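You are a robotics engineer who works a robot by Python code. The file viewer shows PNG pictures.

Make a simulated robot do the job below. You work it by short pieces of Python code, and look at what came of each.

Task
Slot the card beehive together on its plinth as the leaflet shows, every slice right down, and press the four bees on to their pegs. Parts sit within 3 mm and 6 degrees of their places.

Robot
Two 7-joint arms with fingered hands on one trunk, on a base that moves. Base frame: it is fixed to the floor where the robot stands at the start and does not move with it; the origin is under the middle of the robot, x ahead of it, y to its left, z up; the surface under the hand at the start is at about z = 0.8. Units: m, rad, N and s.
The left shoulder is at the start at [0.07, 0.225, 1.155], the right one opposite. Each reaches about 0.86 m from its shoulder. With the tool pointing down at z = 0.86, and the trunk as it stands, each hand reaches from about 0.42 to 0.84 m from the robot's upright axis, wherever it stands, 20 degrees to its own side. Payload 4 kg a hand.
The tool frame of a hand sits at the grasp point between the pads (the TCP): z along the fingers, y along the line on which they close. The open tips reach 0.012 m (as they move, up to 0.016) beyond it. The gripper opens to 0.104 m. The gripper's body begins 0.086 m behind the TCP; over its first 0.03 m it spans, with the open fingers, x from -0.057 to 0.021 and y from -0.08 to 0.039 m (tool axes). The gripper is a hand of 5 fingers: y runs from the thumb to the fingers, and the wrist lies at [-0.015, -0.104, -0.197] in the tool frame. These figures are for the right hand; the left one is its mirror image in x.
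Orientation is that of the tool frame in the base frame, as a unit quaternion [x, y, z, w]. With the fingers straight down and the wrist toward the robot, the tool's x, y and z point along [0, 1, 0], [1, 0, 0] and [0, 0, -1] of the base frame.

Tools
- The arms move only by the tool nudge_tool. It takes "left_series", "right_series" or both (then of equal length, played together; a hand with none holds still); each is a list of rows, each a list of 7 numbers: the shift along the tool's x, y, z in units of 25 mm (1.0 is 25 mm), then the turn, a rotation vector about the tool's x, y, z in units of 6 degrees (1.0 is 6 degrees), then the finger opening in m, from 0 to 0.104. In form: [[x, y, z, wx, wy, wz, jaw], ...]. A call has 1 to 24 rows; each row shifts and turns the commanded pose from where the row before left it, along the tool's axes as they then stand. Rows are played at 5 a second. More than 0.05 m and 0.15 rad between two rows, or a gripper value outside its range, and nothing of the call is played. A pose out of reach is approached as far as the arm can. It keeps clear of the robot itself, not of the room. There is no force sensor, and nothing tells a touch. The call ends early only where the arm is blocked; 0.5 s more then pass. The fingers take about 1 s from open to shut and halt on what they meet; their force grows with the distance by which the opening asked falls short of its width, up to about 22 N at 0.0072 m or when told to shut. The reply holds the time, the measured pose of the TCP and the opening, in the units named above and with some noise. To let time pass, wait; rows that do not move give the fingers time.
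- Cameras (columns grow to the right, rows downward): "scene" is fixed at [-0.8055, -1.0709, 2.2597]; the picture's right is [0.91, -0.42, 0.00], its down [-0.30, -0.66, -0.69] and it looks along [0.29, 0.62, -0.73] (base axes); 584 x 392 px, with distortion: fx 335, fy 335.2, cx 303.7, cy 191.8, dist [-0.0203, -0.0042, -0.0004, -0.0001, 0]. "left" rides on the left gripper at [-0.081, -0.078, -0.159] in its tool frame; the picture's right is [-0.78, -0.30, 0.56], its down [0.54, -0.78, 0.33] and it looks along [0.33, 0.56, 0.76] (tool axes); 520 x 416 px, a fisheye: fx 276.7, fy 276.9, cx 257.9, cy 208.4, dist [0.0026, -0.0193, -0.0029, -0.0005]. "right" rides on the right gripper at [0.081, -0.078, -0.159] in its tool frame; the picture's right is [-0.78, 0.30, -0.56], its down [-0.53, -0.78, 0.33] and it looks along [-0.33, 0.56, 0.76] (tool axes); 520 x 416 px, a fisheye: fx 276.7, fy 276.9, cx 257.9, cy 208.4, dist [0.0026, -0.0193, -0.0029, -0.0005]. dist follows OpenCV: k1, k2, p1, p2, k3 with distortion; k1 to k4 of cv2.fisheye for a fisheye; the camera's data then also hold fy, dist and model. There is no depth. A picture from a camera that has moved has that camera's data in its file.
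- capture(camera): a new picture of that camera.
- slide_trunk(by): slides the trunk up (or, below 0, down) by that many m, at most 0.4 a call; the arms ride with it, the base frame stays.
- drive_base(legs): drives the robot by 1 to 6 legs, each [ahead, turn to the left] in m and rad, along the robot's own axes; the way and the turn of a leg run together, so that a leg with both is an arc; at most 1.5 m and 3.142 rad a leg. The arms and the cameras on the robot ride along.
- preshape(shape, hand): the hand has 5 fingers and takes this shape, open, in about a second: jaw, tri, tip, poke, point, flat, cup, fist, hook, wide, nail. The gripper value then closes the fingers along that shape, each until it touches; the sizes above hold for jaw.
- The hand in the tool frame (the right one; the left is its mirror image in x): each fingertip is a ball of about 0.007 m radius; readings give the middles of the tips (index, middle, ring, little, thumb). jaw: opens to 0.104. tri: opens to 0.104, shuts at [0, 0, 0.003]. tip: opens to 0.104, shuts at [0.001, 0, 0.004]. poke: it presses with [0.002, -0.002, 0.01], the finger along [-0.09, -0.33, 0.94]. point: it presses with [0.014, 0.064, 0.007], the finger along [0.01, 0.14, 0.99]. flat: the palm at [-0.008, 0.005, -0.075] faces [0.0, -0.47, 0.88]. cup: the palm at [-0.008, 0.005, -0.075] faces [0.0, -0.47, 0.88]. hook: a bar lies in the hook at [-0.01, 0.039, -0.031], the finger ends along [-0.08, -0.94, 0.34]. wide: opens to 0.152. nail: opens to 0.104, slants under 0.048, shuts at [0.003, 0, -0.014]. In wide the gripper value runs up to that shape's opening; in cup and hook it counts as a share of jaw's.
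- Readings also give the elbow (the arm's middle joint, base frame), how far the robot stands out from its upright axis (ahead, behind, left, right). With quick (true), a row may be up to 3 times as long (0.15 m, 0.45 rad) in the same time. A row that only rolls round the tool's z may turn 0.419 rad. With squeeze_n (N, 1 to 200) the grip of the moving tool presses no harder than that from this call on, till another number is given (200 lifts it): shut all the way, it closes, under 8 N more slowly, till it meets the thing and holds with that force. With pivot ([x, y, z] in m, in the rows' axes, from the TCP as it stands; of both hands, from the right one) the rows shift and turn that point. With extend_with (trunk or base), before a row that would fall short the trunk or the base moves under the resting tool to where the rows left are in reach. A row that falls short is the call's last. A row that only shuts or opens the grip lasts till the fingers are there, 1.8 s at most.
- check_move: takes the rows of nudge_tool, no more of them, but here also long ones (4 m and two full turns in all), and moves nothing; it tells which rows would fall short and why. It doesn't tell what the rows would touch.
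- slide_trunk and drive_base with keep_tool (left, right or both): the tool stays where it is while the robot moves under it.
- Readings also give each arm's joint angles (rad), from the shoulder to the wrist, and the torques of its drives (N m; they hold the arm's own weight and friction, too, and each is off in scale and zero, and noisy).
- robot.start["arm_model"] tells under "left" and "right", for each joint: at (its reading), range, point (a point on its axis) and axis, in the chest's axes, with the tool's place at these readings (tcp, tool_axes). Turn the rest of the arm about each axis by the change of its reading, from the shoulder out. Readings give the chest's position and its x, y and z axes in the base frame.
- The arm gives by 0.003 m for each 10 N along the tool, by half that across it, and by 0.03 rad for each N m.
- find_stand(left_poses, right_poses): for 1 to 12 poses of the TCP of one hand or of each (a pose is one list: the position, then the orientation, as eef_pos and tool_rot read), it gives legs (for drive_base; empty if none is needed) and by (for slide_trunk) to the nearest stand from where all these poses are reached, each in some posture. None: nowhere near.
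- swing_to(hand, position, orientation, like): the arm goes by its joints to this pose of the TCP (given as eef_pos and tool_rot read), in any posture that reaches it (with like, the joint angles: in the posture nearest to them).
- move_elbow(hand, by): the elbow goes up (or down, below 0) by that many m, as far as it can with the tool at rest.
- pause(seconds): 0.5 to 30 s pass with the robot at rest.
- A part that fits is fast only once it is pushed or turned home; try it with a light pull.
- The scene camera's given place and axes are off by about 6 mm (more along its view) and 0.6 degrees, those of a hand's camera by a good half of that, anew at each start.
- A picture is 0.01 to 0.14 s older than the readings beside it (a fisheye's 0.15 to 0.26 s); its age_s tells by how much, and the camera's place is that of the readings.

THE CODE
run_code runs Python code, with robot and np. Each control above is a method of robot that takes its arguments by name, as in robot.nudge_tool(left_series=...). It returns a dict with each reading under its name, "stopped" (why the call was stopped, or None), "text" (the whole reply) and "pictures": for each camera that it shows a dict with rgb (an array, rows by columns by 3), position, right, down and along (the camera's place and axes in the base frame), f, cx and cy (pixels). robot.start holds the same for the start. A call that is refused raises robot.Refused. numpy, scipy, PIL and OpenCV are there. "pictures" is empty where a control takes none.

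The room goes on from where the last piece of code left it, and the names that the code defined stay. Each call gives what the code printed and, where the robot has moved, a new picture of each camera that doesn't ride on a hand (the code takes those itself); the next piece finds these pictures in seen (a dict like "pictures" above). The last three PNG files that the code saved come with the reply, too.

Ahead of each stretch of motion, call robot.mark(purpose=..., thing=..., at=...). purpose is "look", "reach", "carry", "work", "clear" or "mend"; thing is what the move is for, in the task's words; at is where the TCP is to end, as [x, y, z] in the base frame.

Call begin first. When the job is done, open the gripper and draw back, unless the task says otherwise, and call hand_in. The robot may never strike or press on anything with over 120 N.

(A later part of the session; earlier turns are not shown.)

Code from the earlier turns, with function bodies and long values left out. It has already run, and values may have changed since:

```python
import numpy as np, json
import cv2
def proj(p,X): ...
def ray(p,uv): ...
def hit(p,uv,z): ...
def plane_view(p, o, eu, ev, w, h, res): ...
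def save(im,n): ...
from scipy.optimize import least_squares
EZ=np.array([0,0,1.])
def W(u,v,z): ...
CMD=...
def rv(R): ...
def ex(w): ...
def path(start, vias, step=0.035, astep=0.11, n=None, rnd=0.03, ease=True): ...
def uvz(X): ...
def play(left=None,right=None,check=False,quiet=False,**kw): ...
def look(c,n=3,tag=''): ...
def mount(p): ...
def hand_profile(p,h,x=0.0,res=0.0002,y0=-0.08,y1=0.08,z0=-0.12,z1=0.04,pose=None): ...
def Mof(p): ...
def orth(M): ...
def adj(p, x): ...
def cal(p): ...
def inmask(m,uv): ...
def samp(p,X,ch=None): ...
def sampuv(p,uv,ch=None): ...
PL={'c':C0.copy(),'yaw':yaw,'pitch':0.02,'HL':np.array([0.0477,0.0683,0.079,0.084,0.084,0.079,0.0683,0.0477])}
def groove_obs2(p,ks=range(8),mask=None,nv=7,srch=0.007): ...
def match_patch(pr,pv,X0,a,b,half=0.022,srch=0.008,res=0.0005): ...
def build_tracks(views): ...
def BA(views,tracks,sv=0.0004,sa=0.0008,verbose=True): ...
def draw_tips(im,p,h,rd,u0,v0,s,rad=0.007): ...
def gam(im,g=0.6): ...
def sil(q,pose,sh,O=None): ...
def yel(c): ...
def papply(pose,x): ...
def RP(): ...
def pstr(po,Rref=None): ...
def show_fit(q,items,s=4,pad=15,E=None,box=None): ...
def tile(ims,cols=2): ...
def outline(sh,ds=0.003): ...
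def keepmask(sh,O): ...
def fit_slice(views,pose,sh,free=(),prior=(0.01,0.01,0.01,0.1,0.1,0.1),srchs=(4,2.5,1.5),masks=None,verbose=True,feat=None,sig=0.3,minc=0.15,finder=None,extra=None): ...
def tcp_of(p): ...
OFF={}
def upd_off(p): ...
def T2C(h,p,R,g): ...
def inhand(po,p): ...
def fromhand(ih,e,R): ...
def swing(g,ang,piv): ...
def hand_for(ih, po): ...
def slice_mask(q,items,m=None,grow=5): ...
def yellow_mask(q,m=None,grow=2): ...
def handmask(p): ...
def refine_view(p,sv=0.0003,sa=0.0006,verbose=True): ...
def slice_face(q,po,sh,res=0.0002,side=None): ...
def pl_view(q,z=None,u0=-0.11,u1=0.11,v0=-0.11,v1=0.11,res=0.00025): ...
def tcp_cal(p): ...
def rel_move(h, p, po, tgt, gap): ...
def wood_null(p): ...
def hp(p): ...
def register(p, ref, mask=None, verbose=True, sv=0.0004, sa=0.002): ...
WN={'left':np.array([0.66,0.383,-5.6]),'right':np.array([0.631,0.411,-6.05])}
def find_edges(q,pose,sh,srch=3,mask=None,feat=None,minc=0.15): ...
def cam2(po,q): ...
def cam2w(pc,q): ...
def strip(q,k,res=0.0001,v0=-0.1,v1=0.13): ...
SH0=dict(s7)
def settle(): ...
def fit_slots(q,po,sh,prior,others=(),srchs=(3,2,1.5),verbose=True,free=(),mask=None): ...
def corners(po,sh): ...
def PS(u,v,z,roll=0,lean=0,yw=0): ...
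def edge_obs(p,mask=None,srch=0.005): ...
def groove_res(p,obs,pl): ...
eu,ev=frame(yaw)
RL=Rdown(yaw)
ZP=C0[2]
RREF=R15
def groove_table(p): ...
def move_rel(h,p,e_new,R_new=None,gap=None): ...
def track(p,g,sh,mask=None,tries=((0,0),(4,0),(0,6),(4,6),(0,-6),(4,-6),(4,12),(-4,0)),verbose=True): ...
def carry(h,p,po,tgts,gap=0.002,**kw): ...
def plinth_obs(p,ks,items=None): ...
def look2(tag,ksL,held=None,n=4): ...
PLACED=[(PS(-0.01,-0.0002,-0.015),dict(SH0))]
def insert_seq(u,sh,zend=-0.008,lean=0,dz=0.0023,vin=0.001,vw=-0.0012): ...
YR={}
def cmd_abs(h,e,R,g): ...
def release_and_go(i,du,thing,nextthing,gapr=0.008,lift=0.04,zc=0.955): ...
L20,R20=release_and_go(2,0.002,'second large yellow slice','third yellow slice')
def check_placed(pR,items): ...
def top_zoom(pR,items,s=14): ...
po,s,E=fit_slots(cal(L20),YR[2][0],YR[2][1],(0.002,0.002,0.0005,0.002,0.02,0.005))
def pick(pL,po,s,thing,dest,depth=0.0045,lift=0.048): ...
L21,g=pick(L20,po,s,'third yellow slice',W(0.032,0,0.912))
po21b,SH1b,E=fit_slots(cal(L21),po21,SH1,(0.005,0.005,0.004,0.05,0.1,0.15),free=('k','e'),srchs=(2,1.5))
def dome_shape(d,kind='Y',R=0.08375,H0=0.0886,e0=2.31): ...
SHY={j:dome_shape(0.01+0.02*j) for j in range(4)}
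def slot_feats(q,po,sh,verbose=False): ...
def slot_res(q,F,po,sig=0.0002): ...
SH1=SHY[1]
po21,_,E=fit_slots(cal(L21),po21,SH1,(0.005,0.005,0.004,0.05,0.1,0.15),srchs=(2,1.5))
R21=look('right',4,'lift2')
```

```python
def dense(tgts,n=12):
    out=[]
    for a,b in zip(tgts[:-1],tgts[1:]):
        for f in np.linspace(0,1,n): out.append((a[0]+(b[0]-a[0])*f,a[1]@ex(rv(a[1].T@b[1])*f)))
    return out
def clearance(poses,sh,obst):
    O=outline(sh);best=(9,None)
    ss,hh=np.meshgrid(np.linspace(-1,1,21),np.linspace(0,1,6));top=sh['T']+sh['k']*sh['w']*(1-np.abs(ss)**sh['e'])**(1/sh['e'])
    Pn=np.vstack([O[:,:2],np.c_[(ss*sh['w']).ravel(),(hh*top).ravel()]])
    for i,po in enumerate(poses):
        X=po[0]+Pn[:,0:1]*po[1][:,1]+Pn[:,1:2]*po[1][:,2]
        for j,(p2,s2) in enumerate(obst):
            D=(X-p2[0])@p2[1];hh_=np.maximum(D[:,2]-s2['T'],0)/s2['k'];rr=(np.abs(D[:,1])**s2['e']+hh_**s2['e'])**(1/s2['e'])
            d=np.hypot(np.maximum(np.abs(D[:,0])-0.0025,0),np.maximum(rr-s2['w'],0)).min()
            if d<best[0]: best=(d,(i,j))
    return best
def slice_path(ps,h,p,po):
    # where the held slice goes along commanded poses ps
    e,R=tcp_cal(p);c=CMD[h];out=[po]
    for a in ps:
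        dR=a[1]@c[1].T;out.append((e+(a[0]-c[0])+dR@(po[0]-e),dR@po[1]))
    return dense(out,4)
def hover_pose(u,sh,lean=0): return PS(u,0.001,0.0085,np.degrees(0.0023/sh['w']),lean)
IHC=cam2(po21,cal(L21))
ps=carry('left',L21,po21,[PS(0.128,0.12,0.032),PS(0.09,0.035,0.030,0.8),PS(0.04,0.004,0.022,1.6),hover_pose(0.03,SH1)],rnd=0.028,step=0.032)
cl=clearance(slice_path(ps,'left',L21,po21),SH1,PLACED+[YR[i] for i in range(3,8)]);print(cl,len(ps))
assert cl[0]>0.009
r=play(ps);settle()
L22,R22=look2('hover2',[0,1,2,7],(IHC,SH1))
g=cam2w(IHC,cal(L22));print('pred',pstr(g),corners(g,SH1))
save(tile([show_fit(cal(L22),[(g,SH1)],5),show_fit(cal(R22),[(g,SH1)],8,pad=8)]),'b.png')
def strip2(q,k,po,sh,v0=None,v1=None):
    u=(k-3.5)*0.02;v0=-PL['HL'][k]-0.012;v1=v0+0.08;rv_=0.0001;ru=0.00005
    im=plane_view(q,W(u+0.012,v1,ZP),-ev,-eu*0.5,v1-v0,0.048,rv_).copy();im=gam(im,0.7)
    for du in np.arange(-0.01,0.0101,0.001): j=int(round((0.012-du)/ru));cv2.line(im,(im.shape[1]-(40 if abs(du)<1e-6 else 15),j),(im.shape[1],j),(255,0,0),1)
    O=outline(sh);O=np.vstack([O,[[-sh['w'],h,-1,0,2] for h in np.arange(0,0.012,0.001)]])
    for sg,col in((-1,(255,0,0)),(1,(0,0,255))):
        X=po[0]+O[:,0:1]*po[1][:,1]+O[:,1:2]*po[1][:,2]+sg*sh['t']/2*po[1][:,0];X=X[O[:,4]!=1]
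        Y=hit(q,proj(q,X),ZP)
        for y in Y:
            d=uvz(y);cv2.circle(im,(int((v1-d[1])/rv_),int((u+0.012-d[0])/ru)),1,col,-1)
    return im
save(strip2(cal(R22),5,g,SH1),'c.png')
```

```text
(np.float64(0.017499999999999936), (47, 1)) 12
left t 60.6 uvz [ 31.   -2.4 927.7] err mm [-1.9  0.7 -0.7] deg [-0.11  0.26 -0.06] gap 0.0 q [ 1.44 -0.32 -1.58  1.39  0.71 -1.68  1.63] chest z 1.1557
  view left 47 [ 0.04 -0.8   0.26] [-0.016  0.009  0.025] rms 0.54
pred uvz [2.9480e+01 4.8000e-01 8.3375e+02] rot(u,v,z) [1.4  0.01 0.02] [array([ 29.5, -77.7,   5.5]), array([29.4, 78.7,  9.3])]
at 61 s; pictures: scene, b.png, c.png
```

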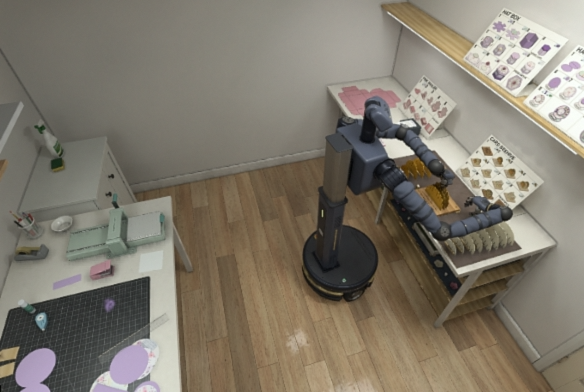

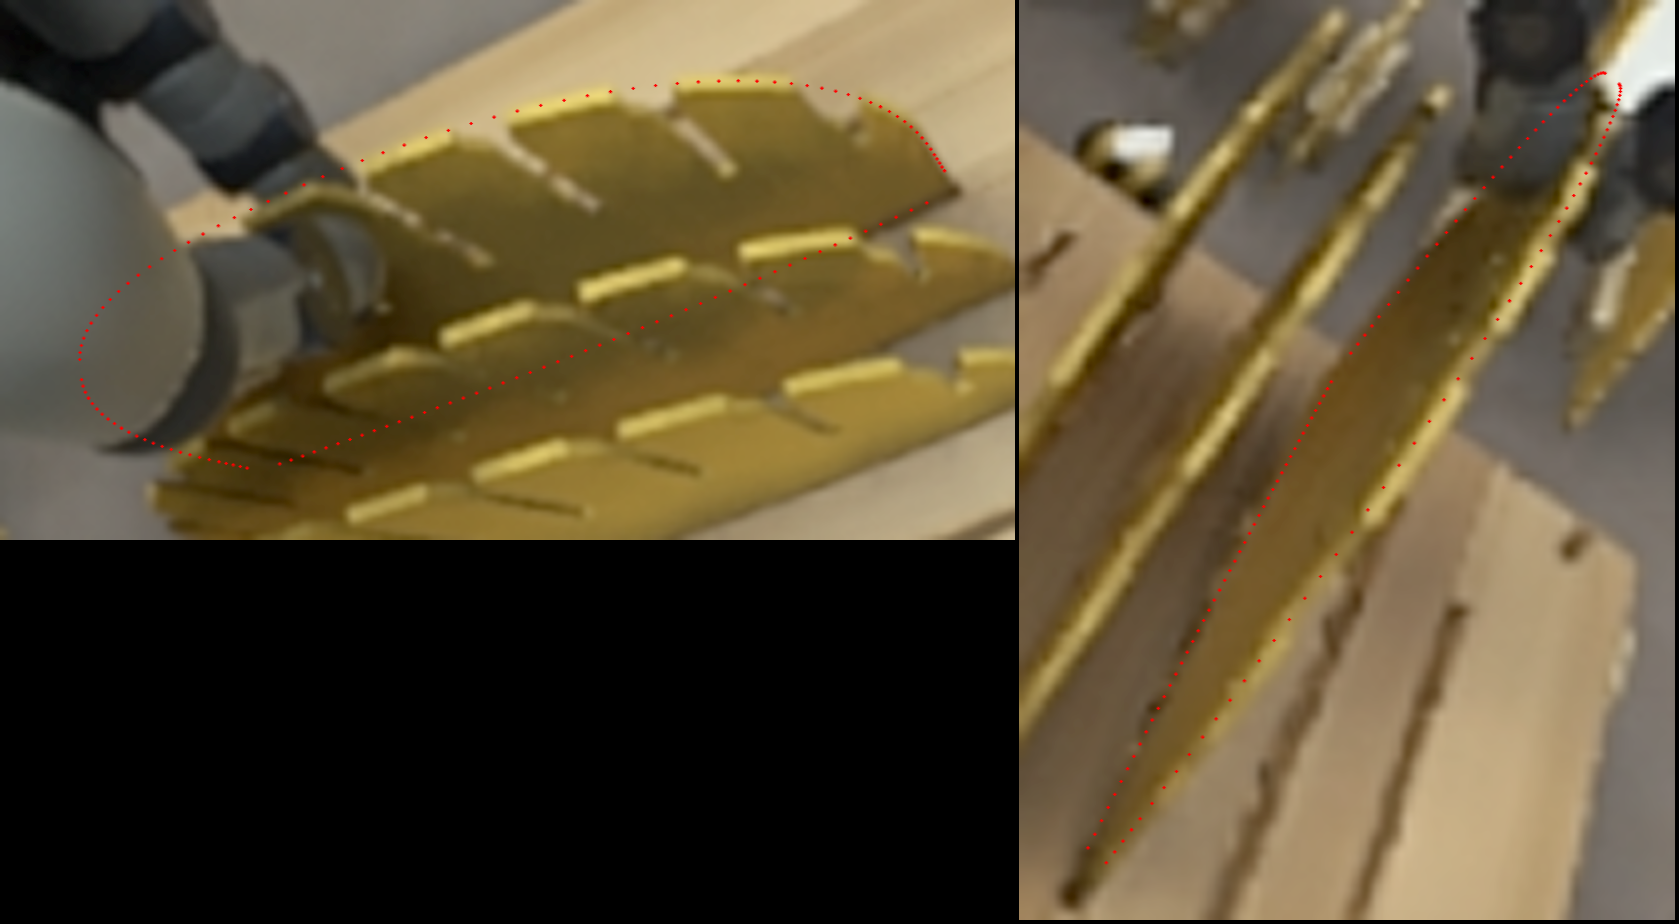

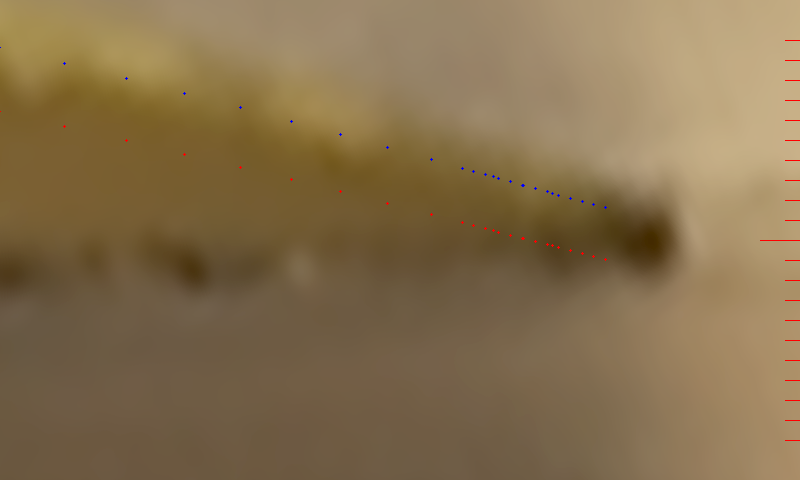

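```python
def rim_obs(q,po,sh,srch=2.5,mask=None):
    O=outline(sh,0.002);O=O[(O[:,4]==0)&keepmask(sh,O)];out=[]
    X=po[0]+O[:,0:1]*po[1][:,1]+O[:,1:2]*po[1][:,2];m=O[:,2:3]*po[1][:,1]+O[:,3:4]*po[1][:,2]
    d=q['position']-X;d/=np.linalg.norm(d,axis=1,keepdims=True);ok=((m*d).sum(1)>0.3)&(X[:,2]>ZP+0.004)
    uv=proj(q,X);tg=proj(q,X+np.cross(m,po[1][:,0])*1e-4)-uv;tg/=np.linalg.norm(tg,axis=1,keepdims=True);nn=np.stack([tg[:,1],-tg[:,0]],1)
    t=np.arange(-srch-3,srch+3.01,0.25);w=WN[q['cam']];mask=handmask(q) if mask is None else mask
    for i in np.where(ok)[0]:
        Pp=uv[i]+t[:,None]*nn[i]
        if not inmask(mask,Pp[8:-8]).all(): continue
        C=sum(sampuv(q,Pp+a*tg[i]) for a in(-1,0,1))/3
        if sh['kind']=='Y': f=C[:,1]-0.72*C[:,0]-0.3*C[:,2]+0.12*(C[:,1]-C[:,2])
        else: f=C[:,2].copy()
        j=12+f[12:-12].argmax();base=max(f[j-11:j-6].mean(),f[j+7:j+12].mean());a=f[j]-base
        if a<(7 if sh['kind']=='Y' else 25) or j in(12,len(f)-13): continue
        ww=np.clip(f-base-0.35*a,0,None);ww[:j-7]=0;ww[j+8:]=0
        out.append((O[i,0],O[i,1],*(uv[i]+nn[i]*(ww*t).sum()/ww.sum()),*nn[i]))
    return np.array(out).reshape(-1,6)
def rim_res(q,Ro,po):
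    if len(Ro)==0: return np.zeros(0)
    X=po[0]+Ro[:,0:1]*po[1][:,1]+Ro[:,1:2]*po[1][:,2]
    return ((proj(q,X)-Ro[:,2:4])*Ro[:,4:6]).sum(1)
def rob(r,c=1.5): return np.sign(r)*c*np.sqrt(np.log1p((r/c)**2))
def rim_report(q,po,sh):
    Ro=rim_obs(q,po,sh);r=rim_res(q,Ro,po)
    X=po[0]+Ro[:,0:1]*po[1][:,1]+Ro[:,1:2]*po[1][:,2];sens=((proj(q,X+po[1][:,0]*0.001)-proj(q,X))*Ro[:,4:6]).sum(1)
    print([(int(a[1]*1e3),round(float(-b/c),1)) for a,b,c in zip(Ro,r,sens)])
for it in PLACED: rim_report(cal(R22),*it)
rim_report(cal(R22),g,SH1);rim_report(cal(L22),g,SH1);rim_report(cal(L21),po21,SH1)
def joint(pL,pR,g,sh,prior=(0.0015,0.001,0.001,0.01,0.015,0.015),piv=None,verbose=True,occ=None):
    qL,qR=cal(pL),cal(pR);po=g;piv=np.array([0,0,sh['T']+sh['k']*sh['w']-0.008]) if piv is None else piv
    occ=PLACED if occ is None else occ
    def un(x):
        R=g[1]@ex(x[3:]);return g[0]+g[1]@(piv+x[:3])-R@piv,R
    x=np.zeros(6)
    front=[o for o in occ if ((o[0][0]-g[0])@g[1][:,0])*((qL['position']-g[0])@g[1][:,0])>0]
    for it in range(3):
        mL=slice_mask(qL,front,np.ones((416,520),np.uint8),1)
        EL=find_edges(qL,po,sh,2.0 if it==0 else 1.5,mL);F=slot_feats(qL,po,sh);RoR=rim_obs(qR,po,sh);RoL=rim_obs(qL,po,sh,2.0);O=outline(sh)
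        def f(x,split=False):
            p_=un(x);_,uv,nn,_=sil(qL,p_,sh,O);i=EL[:,0].astype(int)
            R=[rob(((EL[:,1:]-uv[i])*nn[i]).sum(1)/0.35),slot_res(qL,F,p_,0.0003),rob(rim_res(qR,RoR,p_)/0.25),rob(rim_res(qL,RoL,p_)/0.35)]
            return R if split else np.concatenate(R+[x/np.array(prior)])
        so=least_squares(f,x,x_scale=[0.001]*3+[0.01]*3);x=so.x;po=un(x)
    if verbose: print('joint',pstr(po),corners(po,sh),[(len(r),round(float(np.abs(r).mean()),2)) if len(r) else 0 for r in f(x,True)],'moved',(x[:3]*1e3).round(1),np.degrees(x[3:]).round(2))
    return po
po22=joint(L22,R22,g,SH1,prior=(0.001,0.0007,0.0007,0.01,0.02,0.02))
save(tile([show_fit(cal(L22),[(po22,SH1)],5),show_fit(cal(R22),[(po22,SH1)],8,pad=8)]),'b.png');save(strip2(cal(R22),5,po22,SH1),'c.png')
```

```text
[(98, 0.6), (96, 0.5), (95, 0.6), (94, 0.6), (85, 0.8), (83, 0.8), (80, 0.7), (78, 0.7), (75, 0.6), (58, 0.4), (55, 0.5), (52, 0.6), (49, 0.6)]
[(96, 0.1), (95, 0.2), (94, 0.2), (85, 0.1), (83, 0.2), (80, 0.3), (78, 0.2), (75, 0.2), (58, 0.4), (55, 0.3), (52, 0.2), (49, 0.3)]
[(91, 1.4), (90, 1.4), (77, 1.6), (76, 1.6), (74, 1.6), (73, 1.6), (71, 1.7), (69, 1.8), (67, 1.9), (45, 1.7), (43, 1.8)]
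[(97, 0.1), (97, 0.1), (96, 0.1), (92, 0.4), (91, 0.5), (90, 0.5), (89, 0.5), (88, 0.6), (87, 0.6), (79, 0.8), (77, 0.8), (76, 0.8), (74, 0.8), (73, 0.8), (71, 0.8), (69, 0.8)]
[(91, -0.4), (90, -0.4), (89, -0.4), (88, -0.2), (87, -0.2), (77, -0.3), (76, -0.3), (74, -0.3), (73, -0.4)]
joint uvz [ 3.0300e+01 -1.5000e-01  8.3178e+02] rot(u,v,z) [0.81 0.02 0.83] [array([ 31.4, -78.3,   4.3]), array([29.2, 78. ,  6.6])] [(20, 0.56), (6, 0.47), (13, 0.58), (17, 0.71)] moved [ 0.8  0.3 -2. ] [-0.59  0.01  0.81]
at 61 s; pictures: b.png, c.png
```

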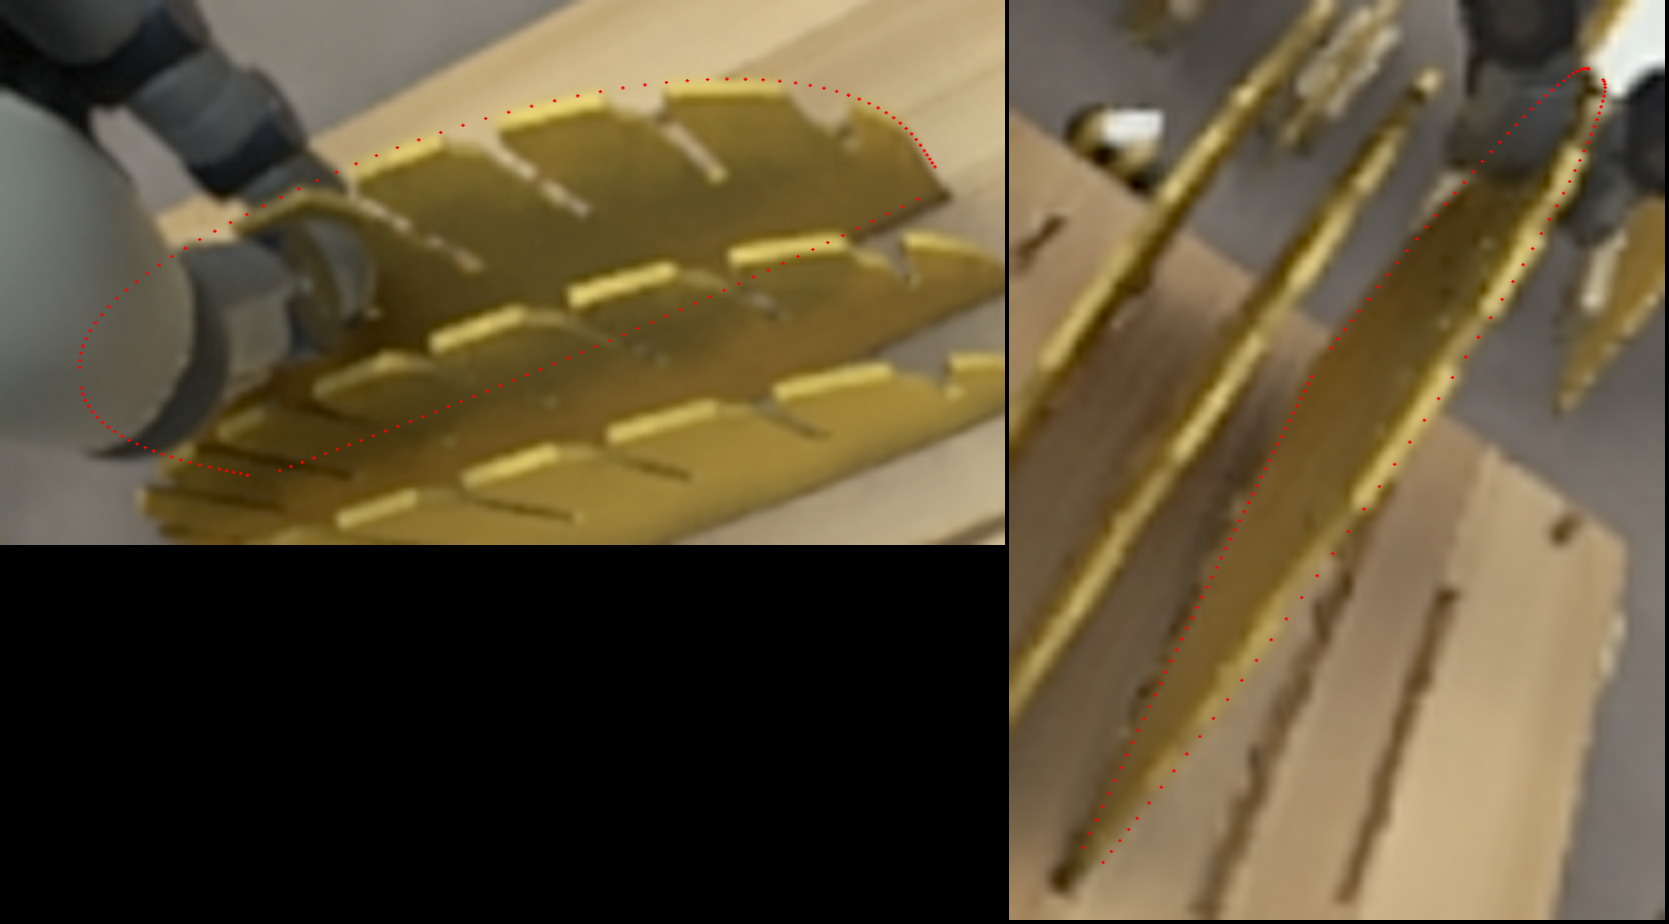

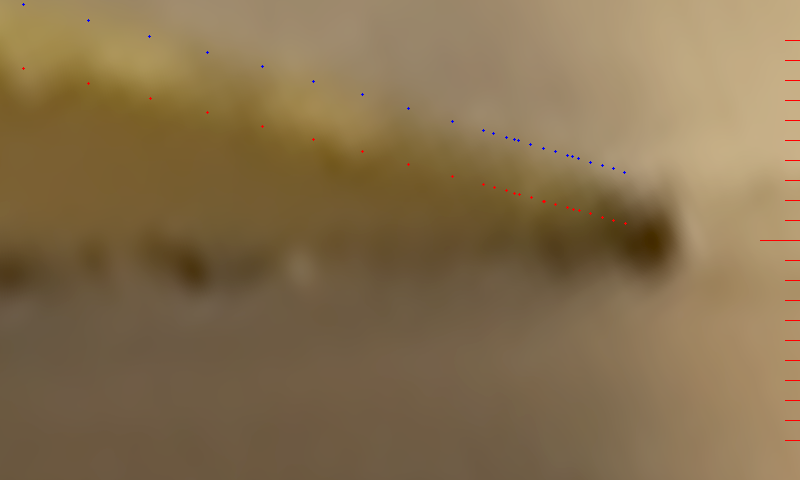

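```python
def shift_view(p,d):
    p['dx']=p['dx'].copy();p['dx'][:3]+=orth(Mof(p)).T@d
shift_view(RREF,-0.00035*eu);shift_view(R22,-0.00035*eu)
po22=joint(L22,R22,g,SH1,prior=(0.0007,0.0005,0.0005,0.007,0.012,0.012))
def blend(a,b,f): return (a[0]+(b[0]-a[0])*f,a[1]@ex(rv(a[1].T@b[1])*f))
pe=blend(g,po22,0.8);IHC=cam2(pe,cal(L22))
ps=[rel_move('left',L22,pe,t,0.002) for t in insert_seq(0.03,SH1,zend=-0.007)]
play(ps);settle()
L23,R23=look2('in2',[0,1,2,7],(IHC,SH1))
g=cam2w(IHC,cal(L23));print('pred',pstr(g),corners(g,SH1))
po23=joint(L23,R23,g,SH1,prior=(0.001,0.001,0.003,0.04,0.02,0.02))
save(tile([show_fit(cal(L23),[(g,SH1)],5),show_fit(cal(R23),[(g,SH1)],8,pad=8)]),'b.png')
```

```text
joint uvz [ 3.008e+01 -2.700e-01  8.327e+02] rot(u,v,z) [ 0.97 -0.11  0.76] [array([ 31.1, -78.4,   5. ]), array([29. , 77.9,  7.7])] [(20, 0.49), (6, 0.47), (14, 0.59), (16, 0.68)] moved [ 0.4 -0.1 -1. ] [-0.43 -0.11  0.74]
left t 62.8 uvz [ 3.180e+01 -8.000e-01  9.147e+02] err mm [-1.2  1.3 -0.2] deg [-0.03  0.42  0.12] gap 0.0 q [ 1.42 -0.3  -1.6   1.4   0.69 -1.65  1.64] chest z 1.1557
  view left 46 [ 0.85 -0.88  0.02] [0.047 0.19  0.014] rms 0.56
pred uvz [ 3.0050e+01 -5.6000e-01  8.1931e+02] rot(u,v,z) [0.33 0.2  0.1 ] [array([ 30.2, -78.8,  -7.5]), array([29.9, 77.6, -6.6])]
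joint uvz [ 31.    -1.23 818.34] rot(u,v,z) [-0.35 -0.15 -0.52] [array([ 30.3, -79.4,  -7.5]), array([31.7, 77. , -8.5])] [(19, 0.5), (6, 0.41), (14, 0.26), (17, 0.56)] moved [ 0.4  0.4 -1. ] [-0.68 -0.35 -0.62]
at 63 s; pictures: scene, b.png
```

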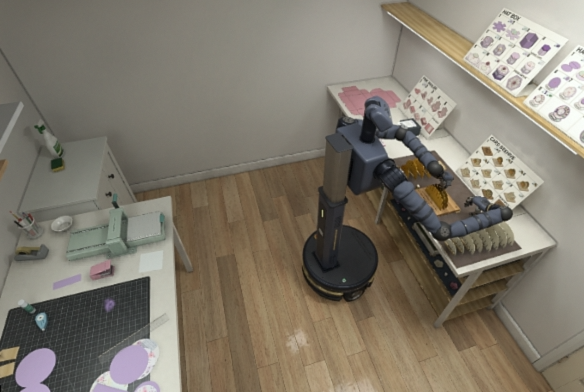

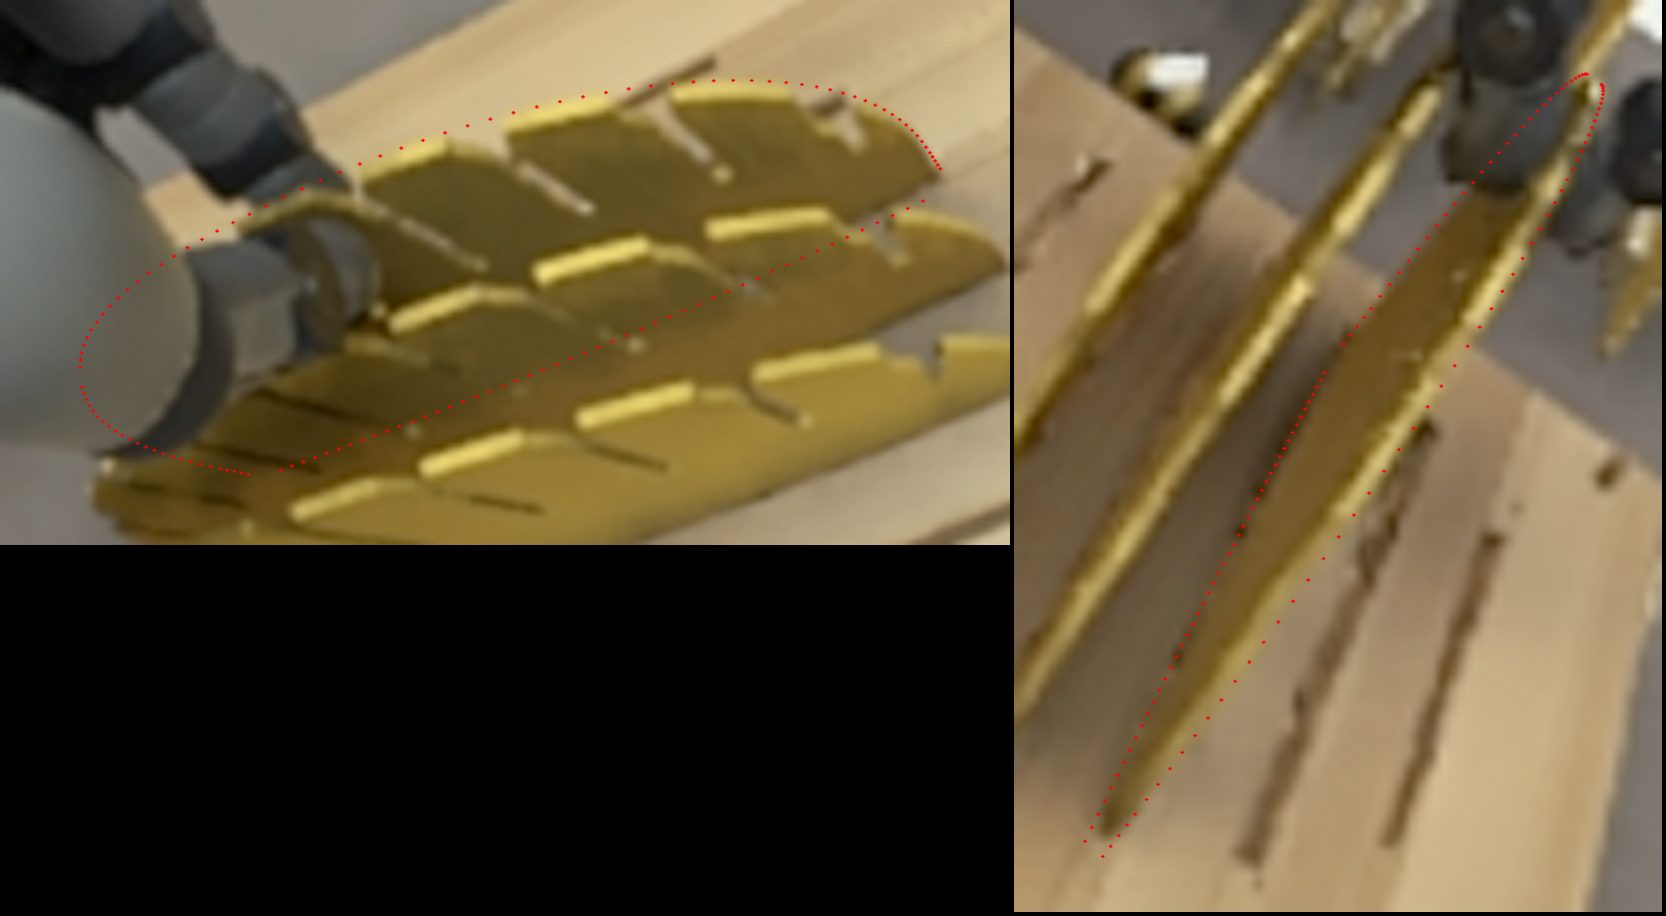

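```python
YR[3]=(YR[3][0],dict(SH1,rack=True))
L24,R24=release_and_go(3,0.002,'third yellow slice','fourth yellow slice')
PLACED.append((PS(0.03,-0.0002,-0.015),dict(SH1)))
save(top_zoom(R24,PLACED,9),'b.png')
for it in PLACED: rim_report(cal(R24),*it)
po,s,E=fit_slots(cal(L24),YR[3][0],YR[3][1],(0.002,0.002,0.0005,0.002,0.02,0.005));print(uvz(po[0]+po[1][:,2]*(s['T']+s['k']*s['w'])),uvz(tcp_cal(L24)[0]))
save(show_fit(cal(L24),[(po,s)],6,E=E[0]),'a.png')
```

```text
left t 67.1 uvz [ 88.7 258.3 927.1] err mm [-0.7  0.2  1.1] deg [0.14 0.09 0.23] gap 0.017 q [ 1.43  0.47 -1.49  1.8   0.84 -1.38  1.24] chest z 1.1559
[(103, 0.3), (103, 0.2), (103, 0.2), (103, 0.2), (101, 0.2), (101, 0.2), (100, 0.2), (98, 0.2), (96, 0.1), (95, 0.1), (94, 0.1), (85, 0.2), (83, 0.3), (80, 0.3), (78, 0.2), (75, 0.2), (58, 0.1), (55, 0.1), (52, 0.1), (49, 0.2), (46, 0.1)]
[(103, -2.3), (103, -2.2), (103, -2.2), (103, -2.3), (102, -2.3), (101, -2.2), (101, -2.3), (100, -2.3), (98, -2.1), (96, -2.2), (95, -2.1), (94, -2.0), (85, -1.9), (83, -1.7), (80, -1.5), (78, -1.6), (75, -1.5), (58, -1.2), (55, -1.1), (52, -1.1), (49, -1.0)]
[(99, 0.1), (98, 0.2), (98, 0.2), (97, 0.1), (97, -0.0), (96, -0.1), (93, -0.2), (92, -0.2), (91, -0.1), (90, -0.1), (89, -0.1), (88, -0.2), (79, -0.1), (77, -0.1), (76, -0.1), (74, -0.1), (73, -0.1), (71, -0.0), (69, -0.0), (67, 0.1)]
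  uvz [ 88.88 260.27 807.36] rot(u,v,z) [-0.23 -1.83  0.01] {} sd [0.13 0.1  0.39] [0.09 0.11 0.07] [(38, 0.14)]
   slots [ 0.02 -0.02  0.35  0.41  0.    0.29  0.96]
[0.08567822 0.26067045 0.90723275] [0.08744458 0.25956641 0.92675121]
at 68 s; pictures: scene, b.png, a.png
```

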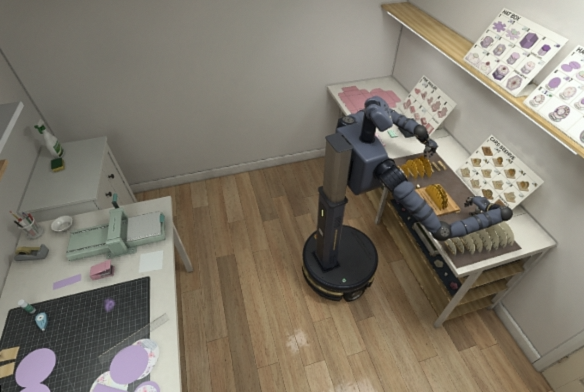

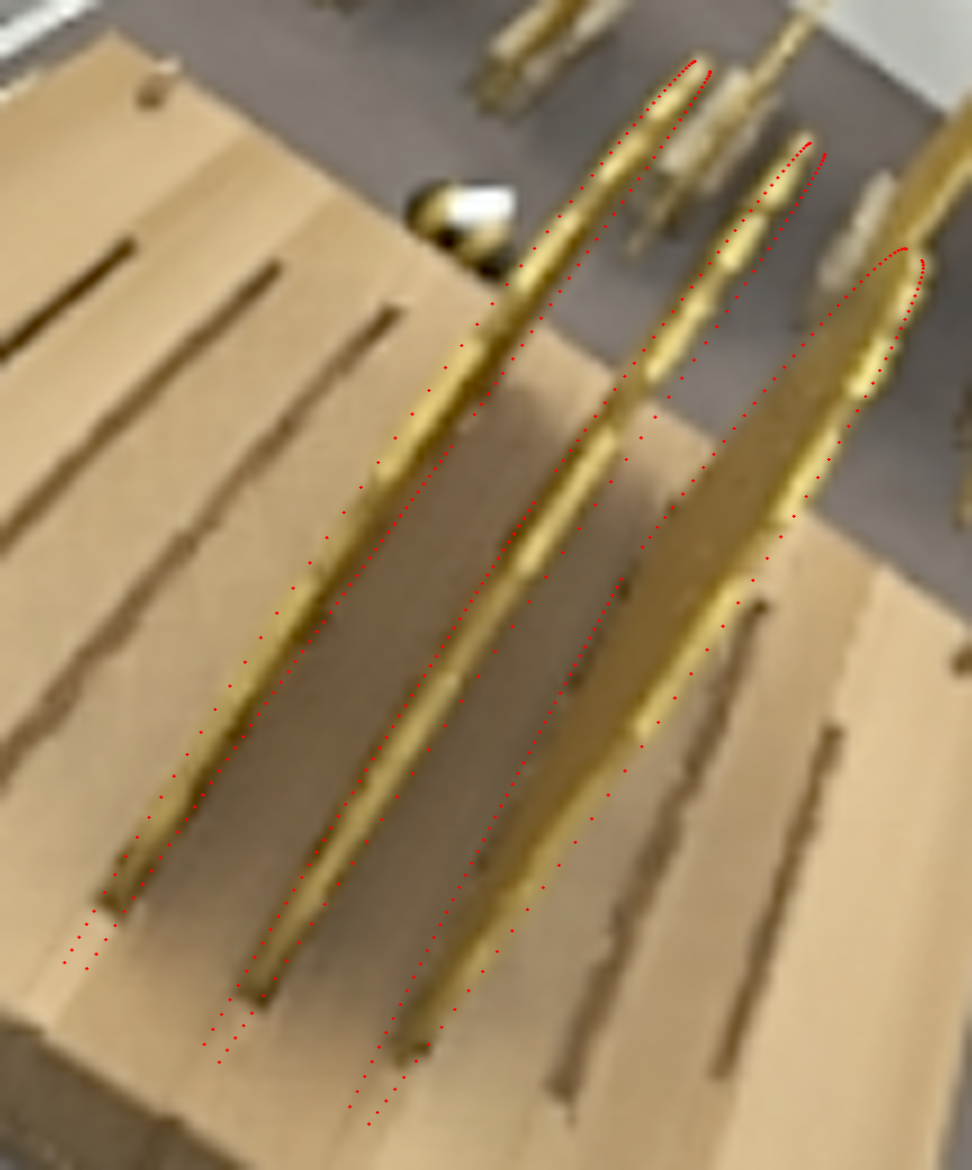

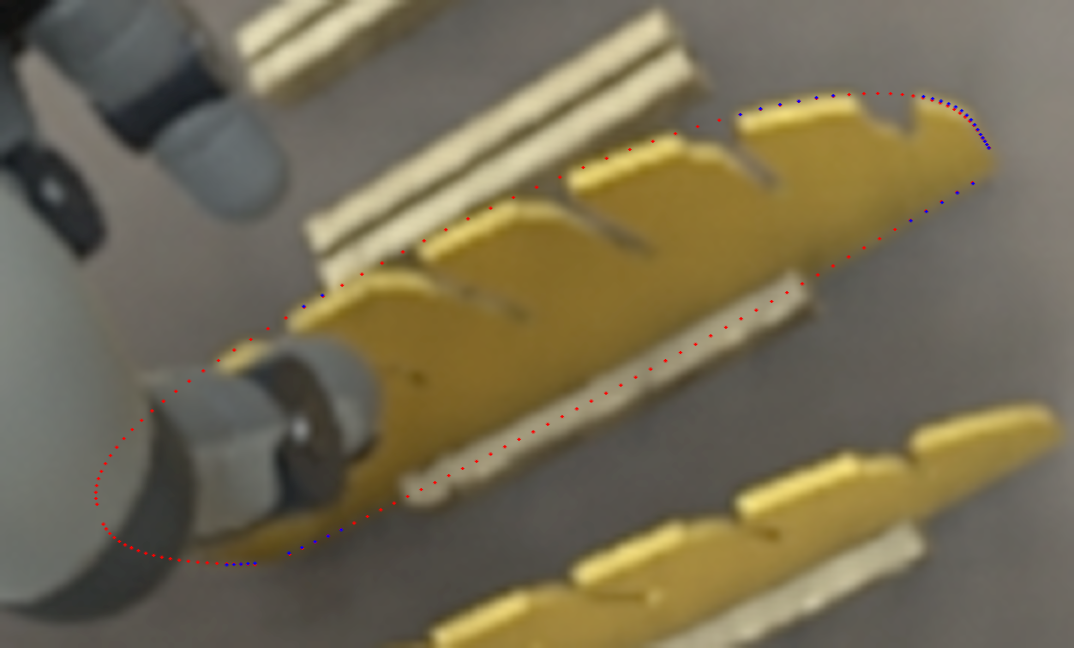

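```python
PLACED[1]=(PS(0.0104,-0.0002,-0.015,0,-1.5),PLACED[1][1])
L25,g=pick(L24,po,s,'fourth yellow slice',W(-0.028,0,0.912),lift=0.07)
TRY=((0,0),(0,-4),(3,-4),(5,-7),(0,-8),(0,4),(4,4))
po25,_,E=track(L25,g,SH1,tries=TRY)
R25=look('right',3,'lift3');register(R25,RREF,verbose=False)
save(tile([show_fit(cal(L25),[(po25,SH1)],5,E=E[0]),show_fit(cal(R25),[(po25,SH1)],8,pad=8)]),'a.png')
IHC=cam2(po25,cal(L25))
ps=carry('left',L25,po25,[PS(0.078,0.20,0.080),PS(0.02,0.135,0.088),PS(-0.031,0.10,0.072,0.8),PS(-0.032,0.015,0.035,1.6),hover_pose(-0.03,SH1)],rnd=0.022,step=0.03)
cl=clearance(slice_path(ps,'left',L25,po25),SH1,PLACED+[YR[i] for i in range(4,8)]);print(cl,len(ps))
play(ps,check=True)
```

```text
[-0.0017, 0.0052, 0.0041] [-0.0001, -0.0092, 0.0028] 0.0006
left t 71.1 uvz [ 88.5 261.6 973.1] err mm [-1.2  2.1  1.1] deg [ 0.17  0.23 -0.06] gap 0.0 q [ 1.49  0.48 -1.44  1.81  0.93 -1.43  1.19] chest z 1.1583
  uvz [ 78.67 261.16 876.62] rot(u,v,z) [ 0.59  4.84 -9.06] {} sd [0.16 0.11 0.5 ] [0.14 0.08 0.06] [(59, 0.06)]
   slots [ 0.31  0.33  0.09 -0.17  0.02 -0.1 ]
(np.float64(0.0), (30, 0)) 14
every row is in reach
left fingertips at the last pose, as now bent (base frame): [[0.422, -0.209, 0.928], [0.409, -0.199, 0.985], [0.405, -0.183, 0.993], [0.403, -0.172, 0.998], [0.409, -0.207, 0.928]]
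at 72 s; pictures: scene, a.png
```

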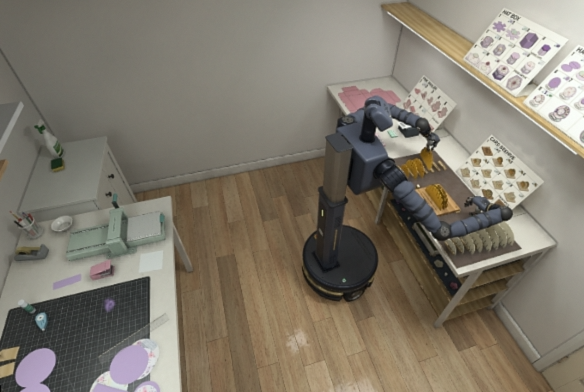

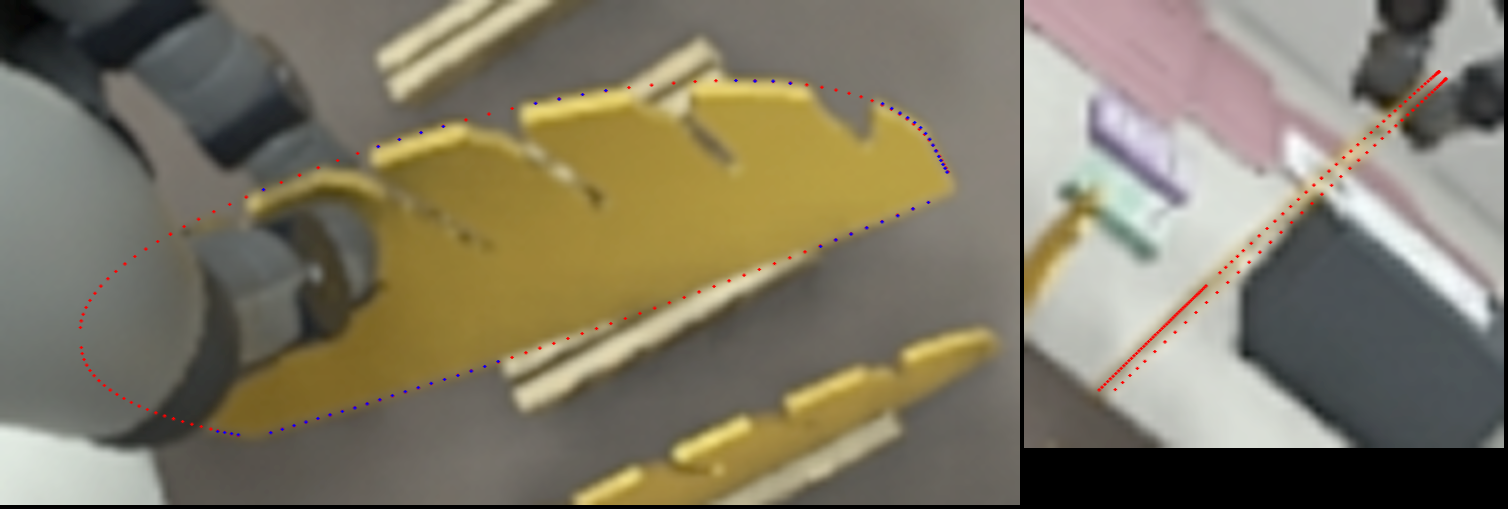

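```python
ps=carry('left',L25,po25,[PS(0.075,0.22,0.090),PS(-0.032,0.135,0.094),PS(-0.033,0.06,0.06,0.8),PS(-0.032,0.008,0.028,1.6),hover_pose(-0.03,SH1)],rnd=0.02,step=0.03)
cl=clearance(slice_path(ps,'left',L25,po25),SH1,PLACED+[YR[i] for i in range(4,8)]);print(cl,len(ps))
rr=play(ps,check=True)
assert cl[0]>0.011 and 'every row is in reach' in rr['text']
r=play(ps);settle()
L26,R26=look2('hover3',[0,1,7],(IHC,SH1))
g=cam2w(IHC,cal(L26));print('pred',pstr(g),corners(g,SH1))
po26=joint(L26,R26,g,SH1,prior=(0.0007,0.0005,0.0005,0.007,0.012,0.012))
save(tile([show_fit(cal(L26),[(po26,SH1)],5),show_fit(cal(R26),[(po26,SH1)],8,pad=8)]),'b.png');save(tile([strip2(cal(R26),2,g,SH1),strip2(cal(R26),2,po26,SH1)]),'c.png')
```

```text
(np.float64(0.01708055327779147), (17, 3)) 15
every row is in reach
left fingertips at the last pose, as now bent (base frame): [[0.422, -0.209, 0.928], [0.409, -0.199, 0.985], [0.405, -0.183, 0.993], [0.403, -0.172, 0.998], [0.409, -0.207, 0.928]]
left t 75.1 uvz [-2.920e+01 -5.000e-01  9.306e+02] err mm [-2.2  1.1 -0.1] deg [-0.14  0.1   0.19] gap 0.0 q [ 1.55 -0.32 -1.67  1.58  0.86 -1.74  1.89] chest z 1.1554
  view left 32 [0.42 0.78 0.92] [-0.071  0.058  0.008] rms 0.37
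pred uvz [-3.1270e+01  4.9000e-01  8.3581e+02] rot(u,v,z) [ 1.31 -0.16  0.04] [array([-31.2, -77.7,   7.7]), array([-31.3,  78.7,  11.3])]
joint uvz [-3.0410e+01 -1.5000e-01  8.3433e+02] rot(u,v,z) [ 0.99 -0.29  2.4 ] [array([-27.1, -78.3,   6.7]), array([-33.7,  78. ,   9.3])] [(33, 0.59), (7, 0.75), (18, 0.39), (12, 0.33)] moved [ 0.7 -0.2 -1.5] [-0.32 -0.1   2.35]
at 76 s; pictures: scene, b.png, c.png
```

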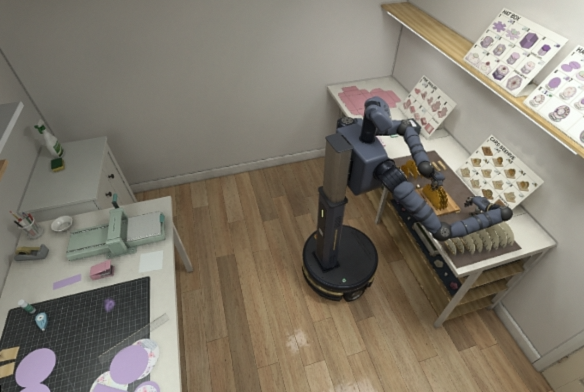

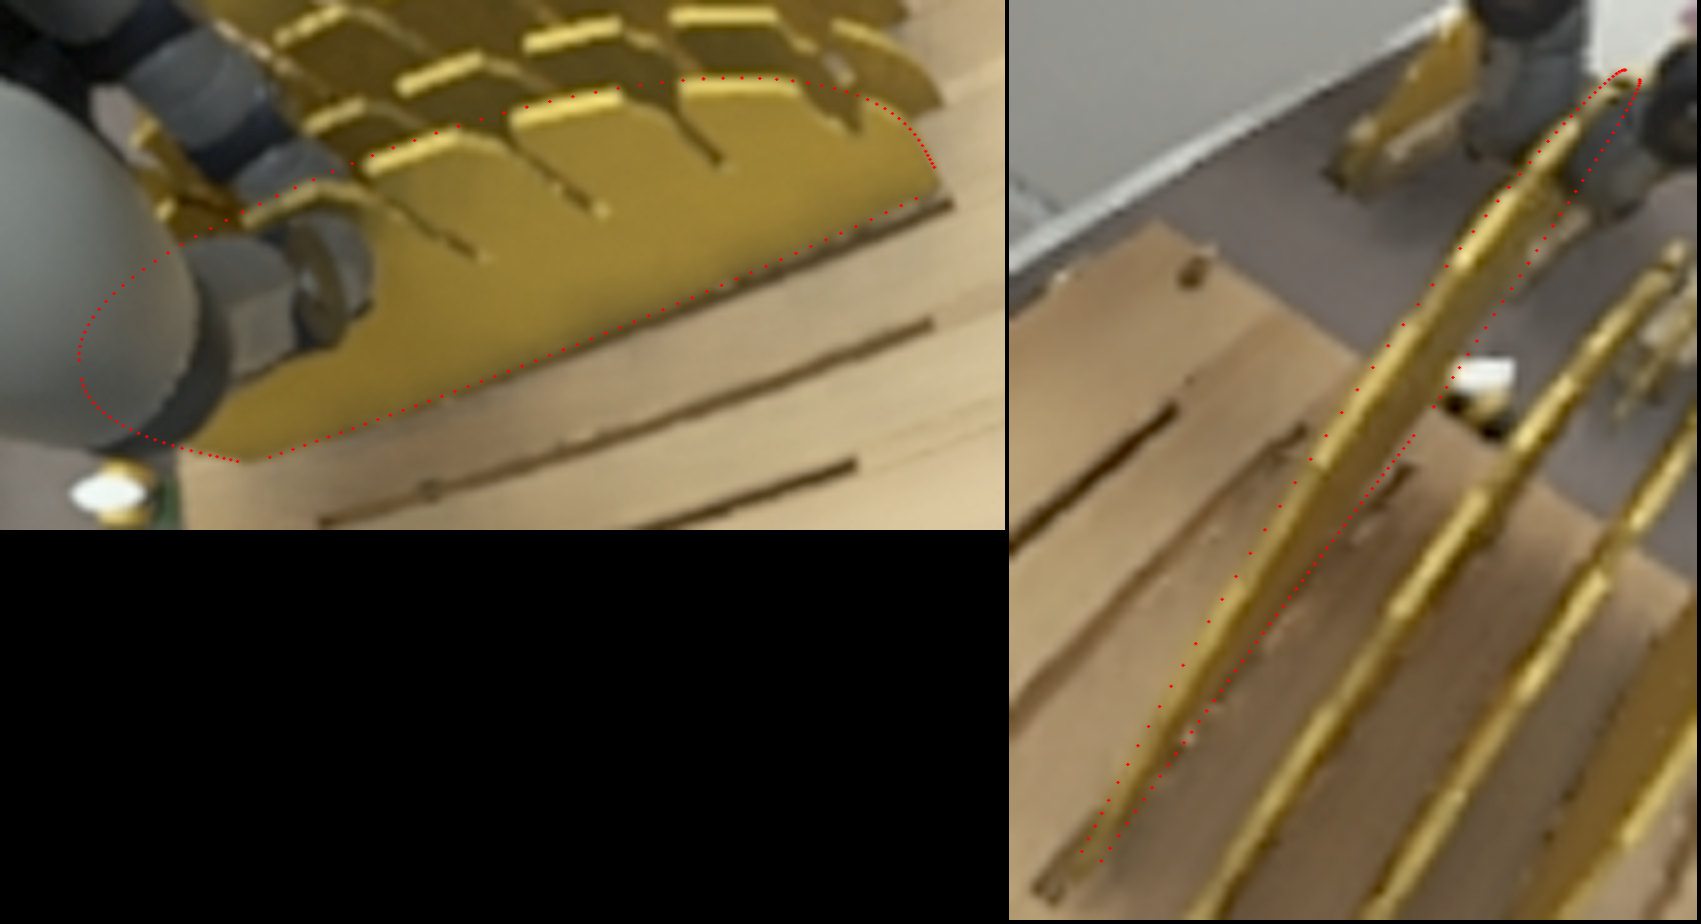

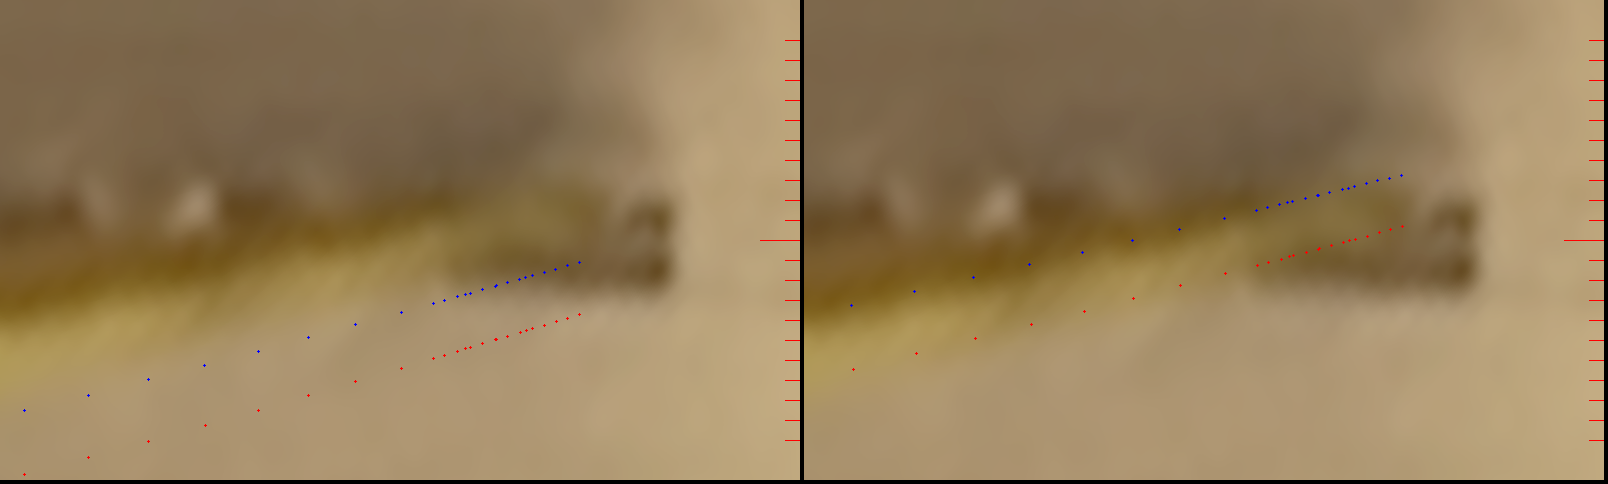

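```python
def do_insert(pL,pe,u,sh,ks,zend=-0.007,lean=0,**kw):
    global IHC
    IHC=cam2(pe,cal(pL));seq=insert_seq(u,sh,zend=zend,lean=lean,**kw)
    ps=[rel_move('left',pL,pe,t,0.002) for t in [blend(pe,seq[0],0.7)]+seq]
    play(ps);settle()
    a,b=look2('in',ks,(IHC,sh))
    g=cam2w(IHC,cal(a));print('pred',pstr(g),corners(g,sh))
    po=joint(a,b,g,sh,prior=(0.001,0.001,0.003,0.04,0.02,0.02))
    save(tile([show_fit(cal(a),[(g,sh)],5),show_fit(cal(b),[(g,sh)],8,pad=8)]),'b.png')
    return a,b,po
L27,R27,po27=do_insert(L26,po26,-0.03,SH1,[0,1,7])
```

```text
left t 77.4 uvz [-26.8   1.  916.5] err mm [-0.7  1.6  0.8] deg [-0.08 -0.11  0.21] gap 0.0 q [ 1.49 -0.29 -1.66  1.6   0.79 -1.73  1.84] chest z 1.1504
  view left 29 [-0.29 -0.12 -0.38] [-0.017 -0.04   0.03 ] rms 0.34
pred uvz [-2.9940e+01 -7.4000e-01  8.1876e+02] rot(u,v,z) [ 0.5 -0.1 -0. ] [array([-29.9, -78.9,  -8.3]), array([-29.9,  77.5,  -6.9])]
joint uvz [-2.9480e+01 -4.2000e-01  8.1883e+02] rot(u,v,z) [ 0.59 -0.46  0.02] [array([-29.5, -78.6,  -8.3]), array([-29.5,  77.8,  -6.7])] [(17, 0.56), (7, 0.74), (17, 0.36), (10, 0.27)] moved [-0.1  0.2  0.1] [ 0.09 -0.36  0.02]
at 78 s; pictures: scene, b.png
```

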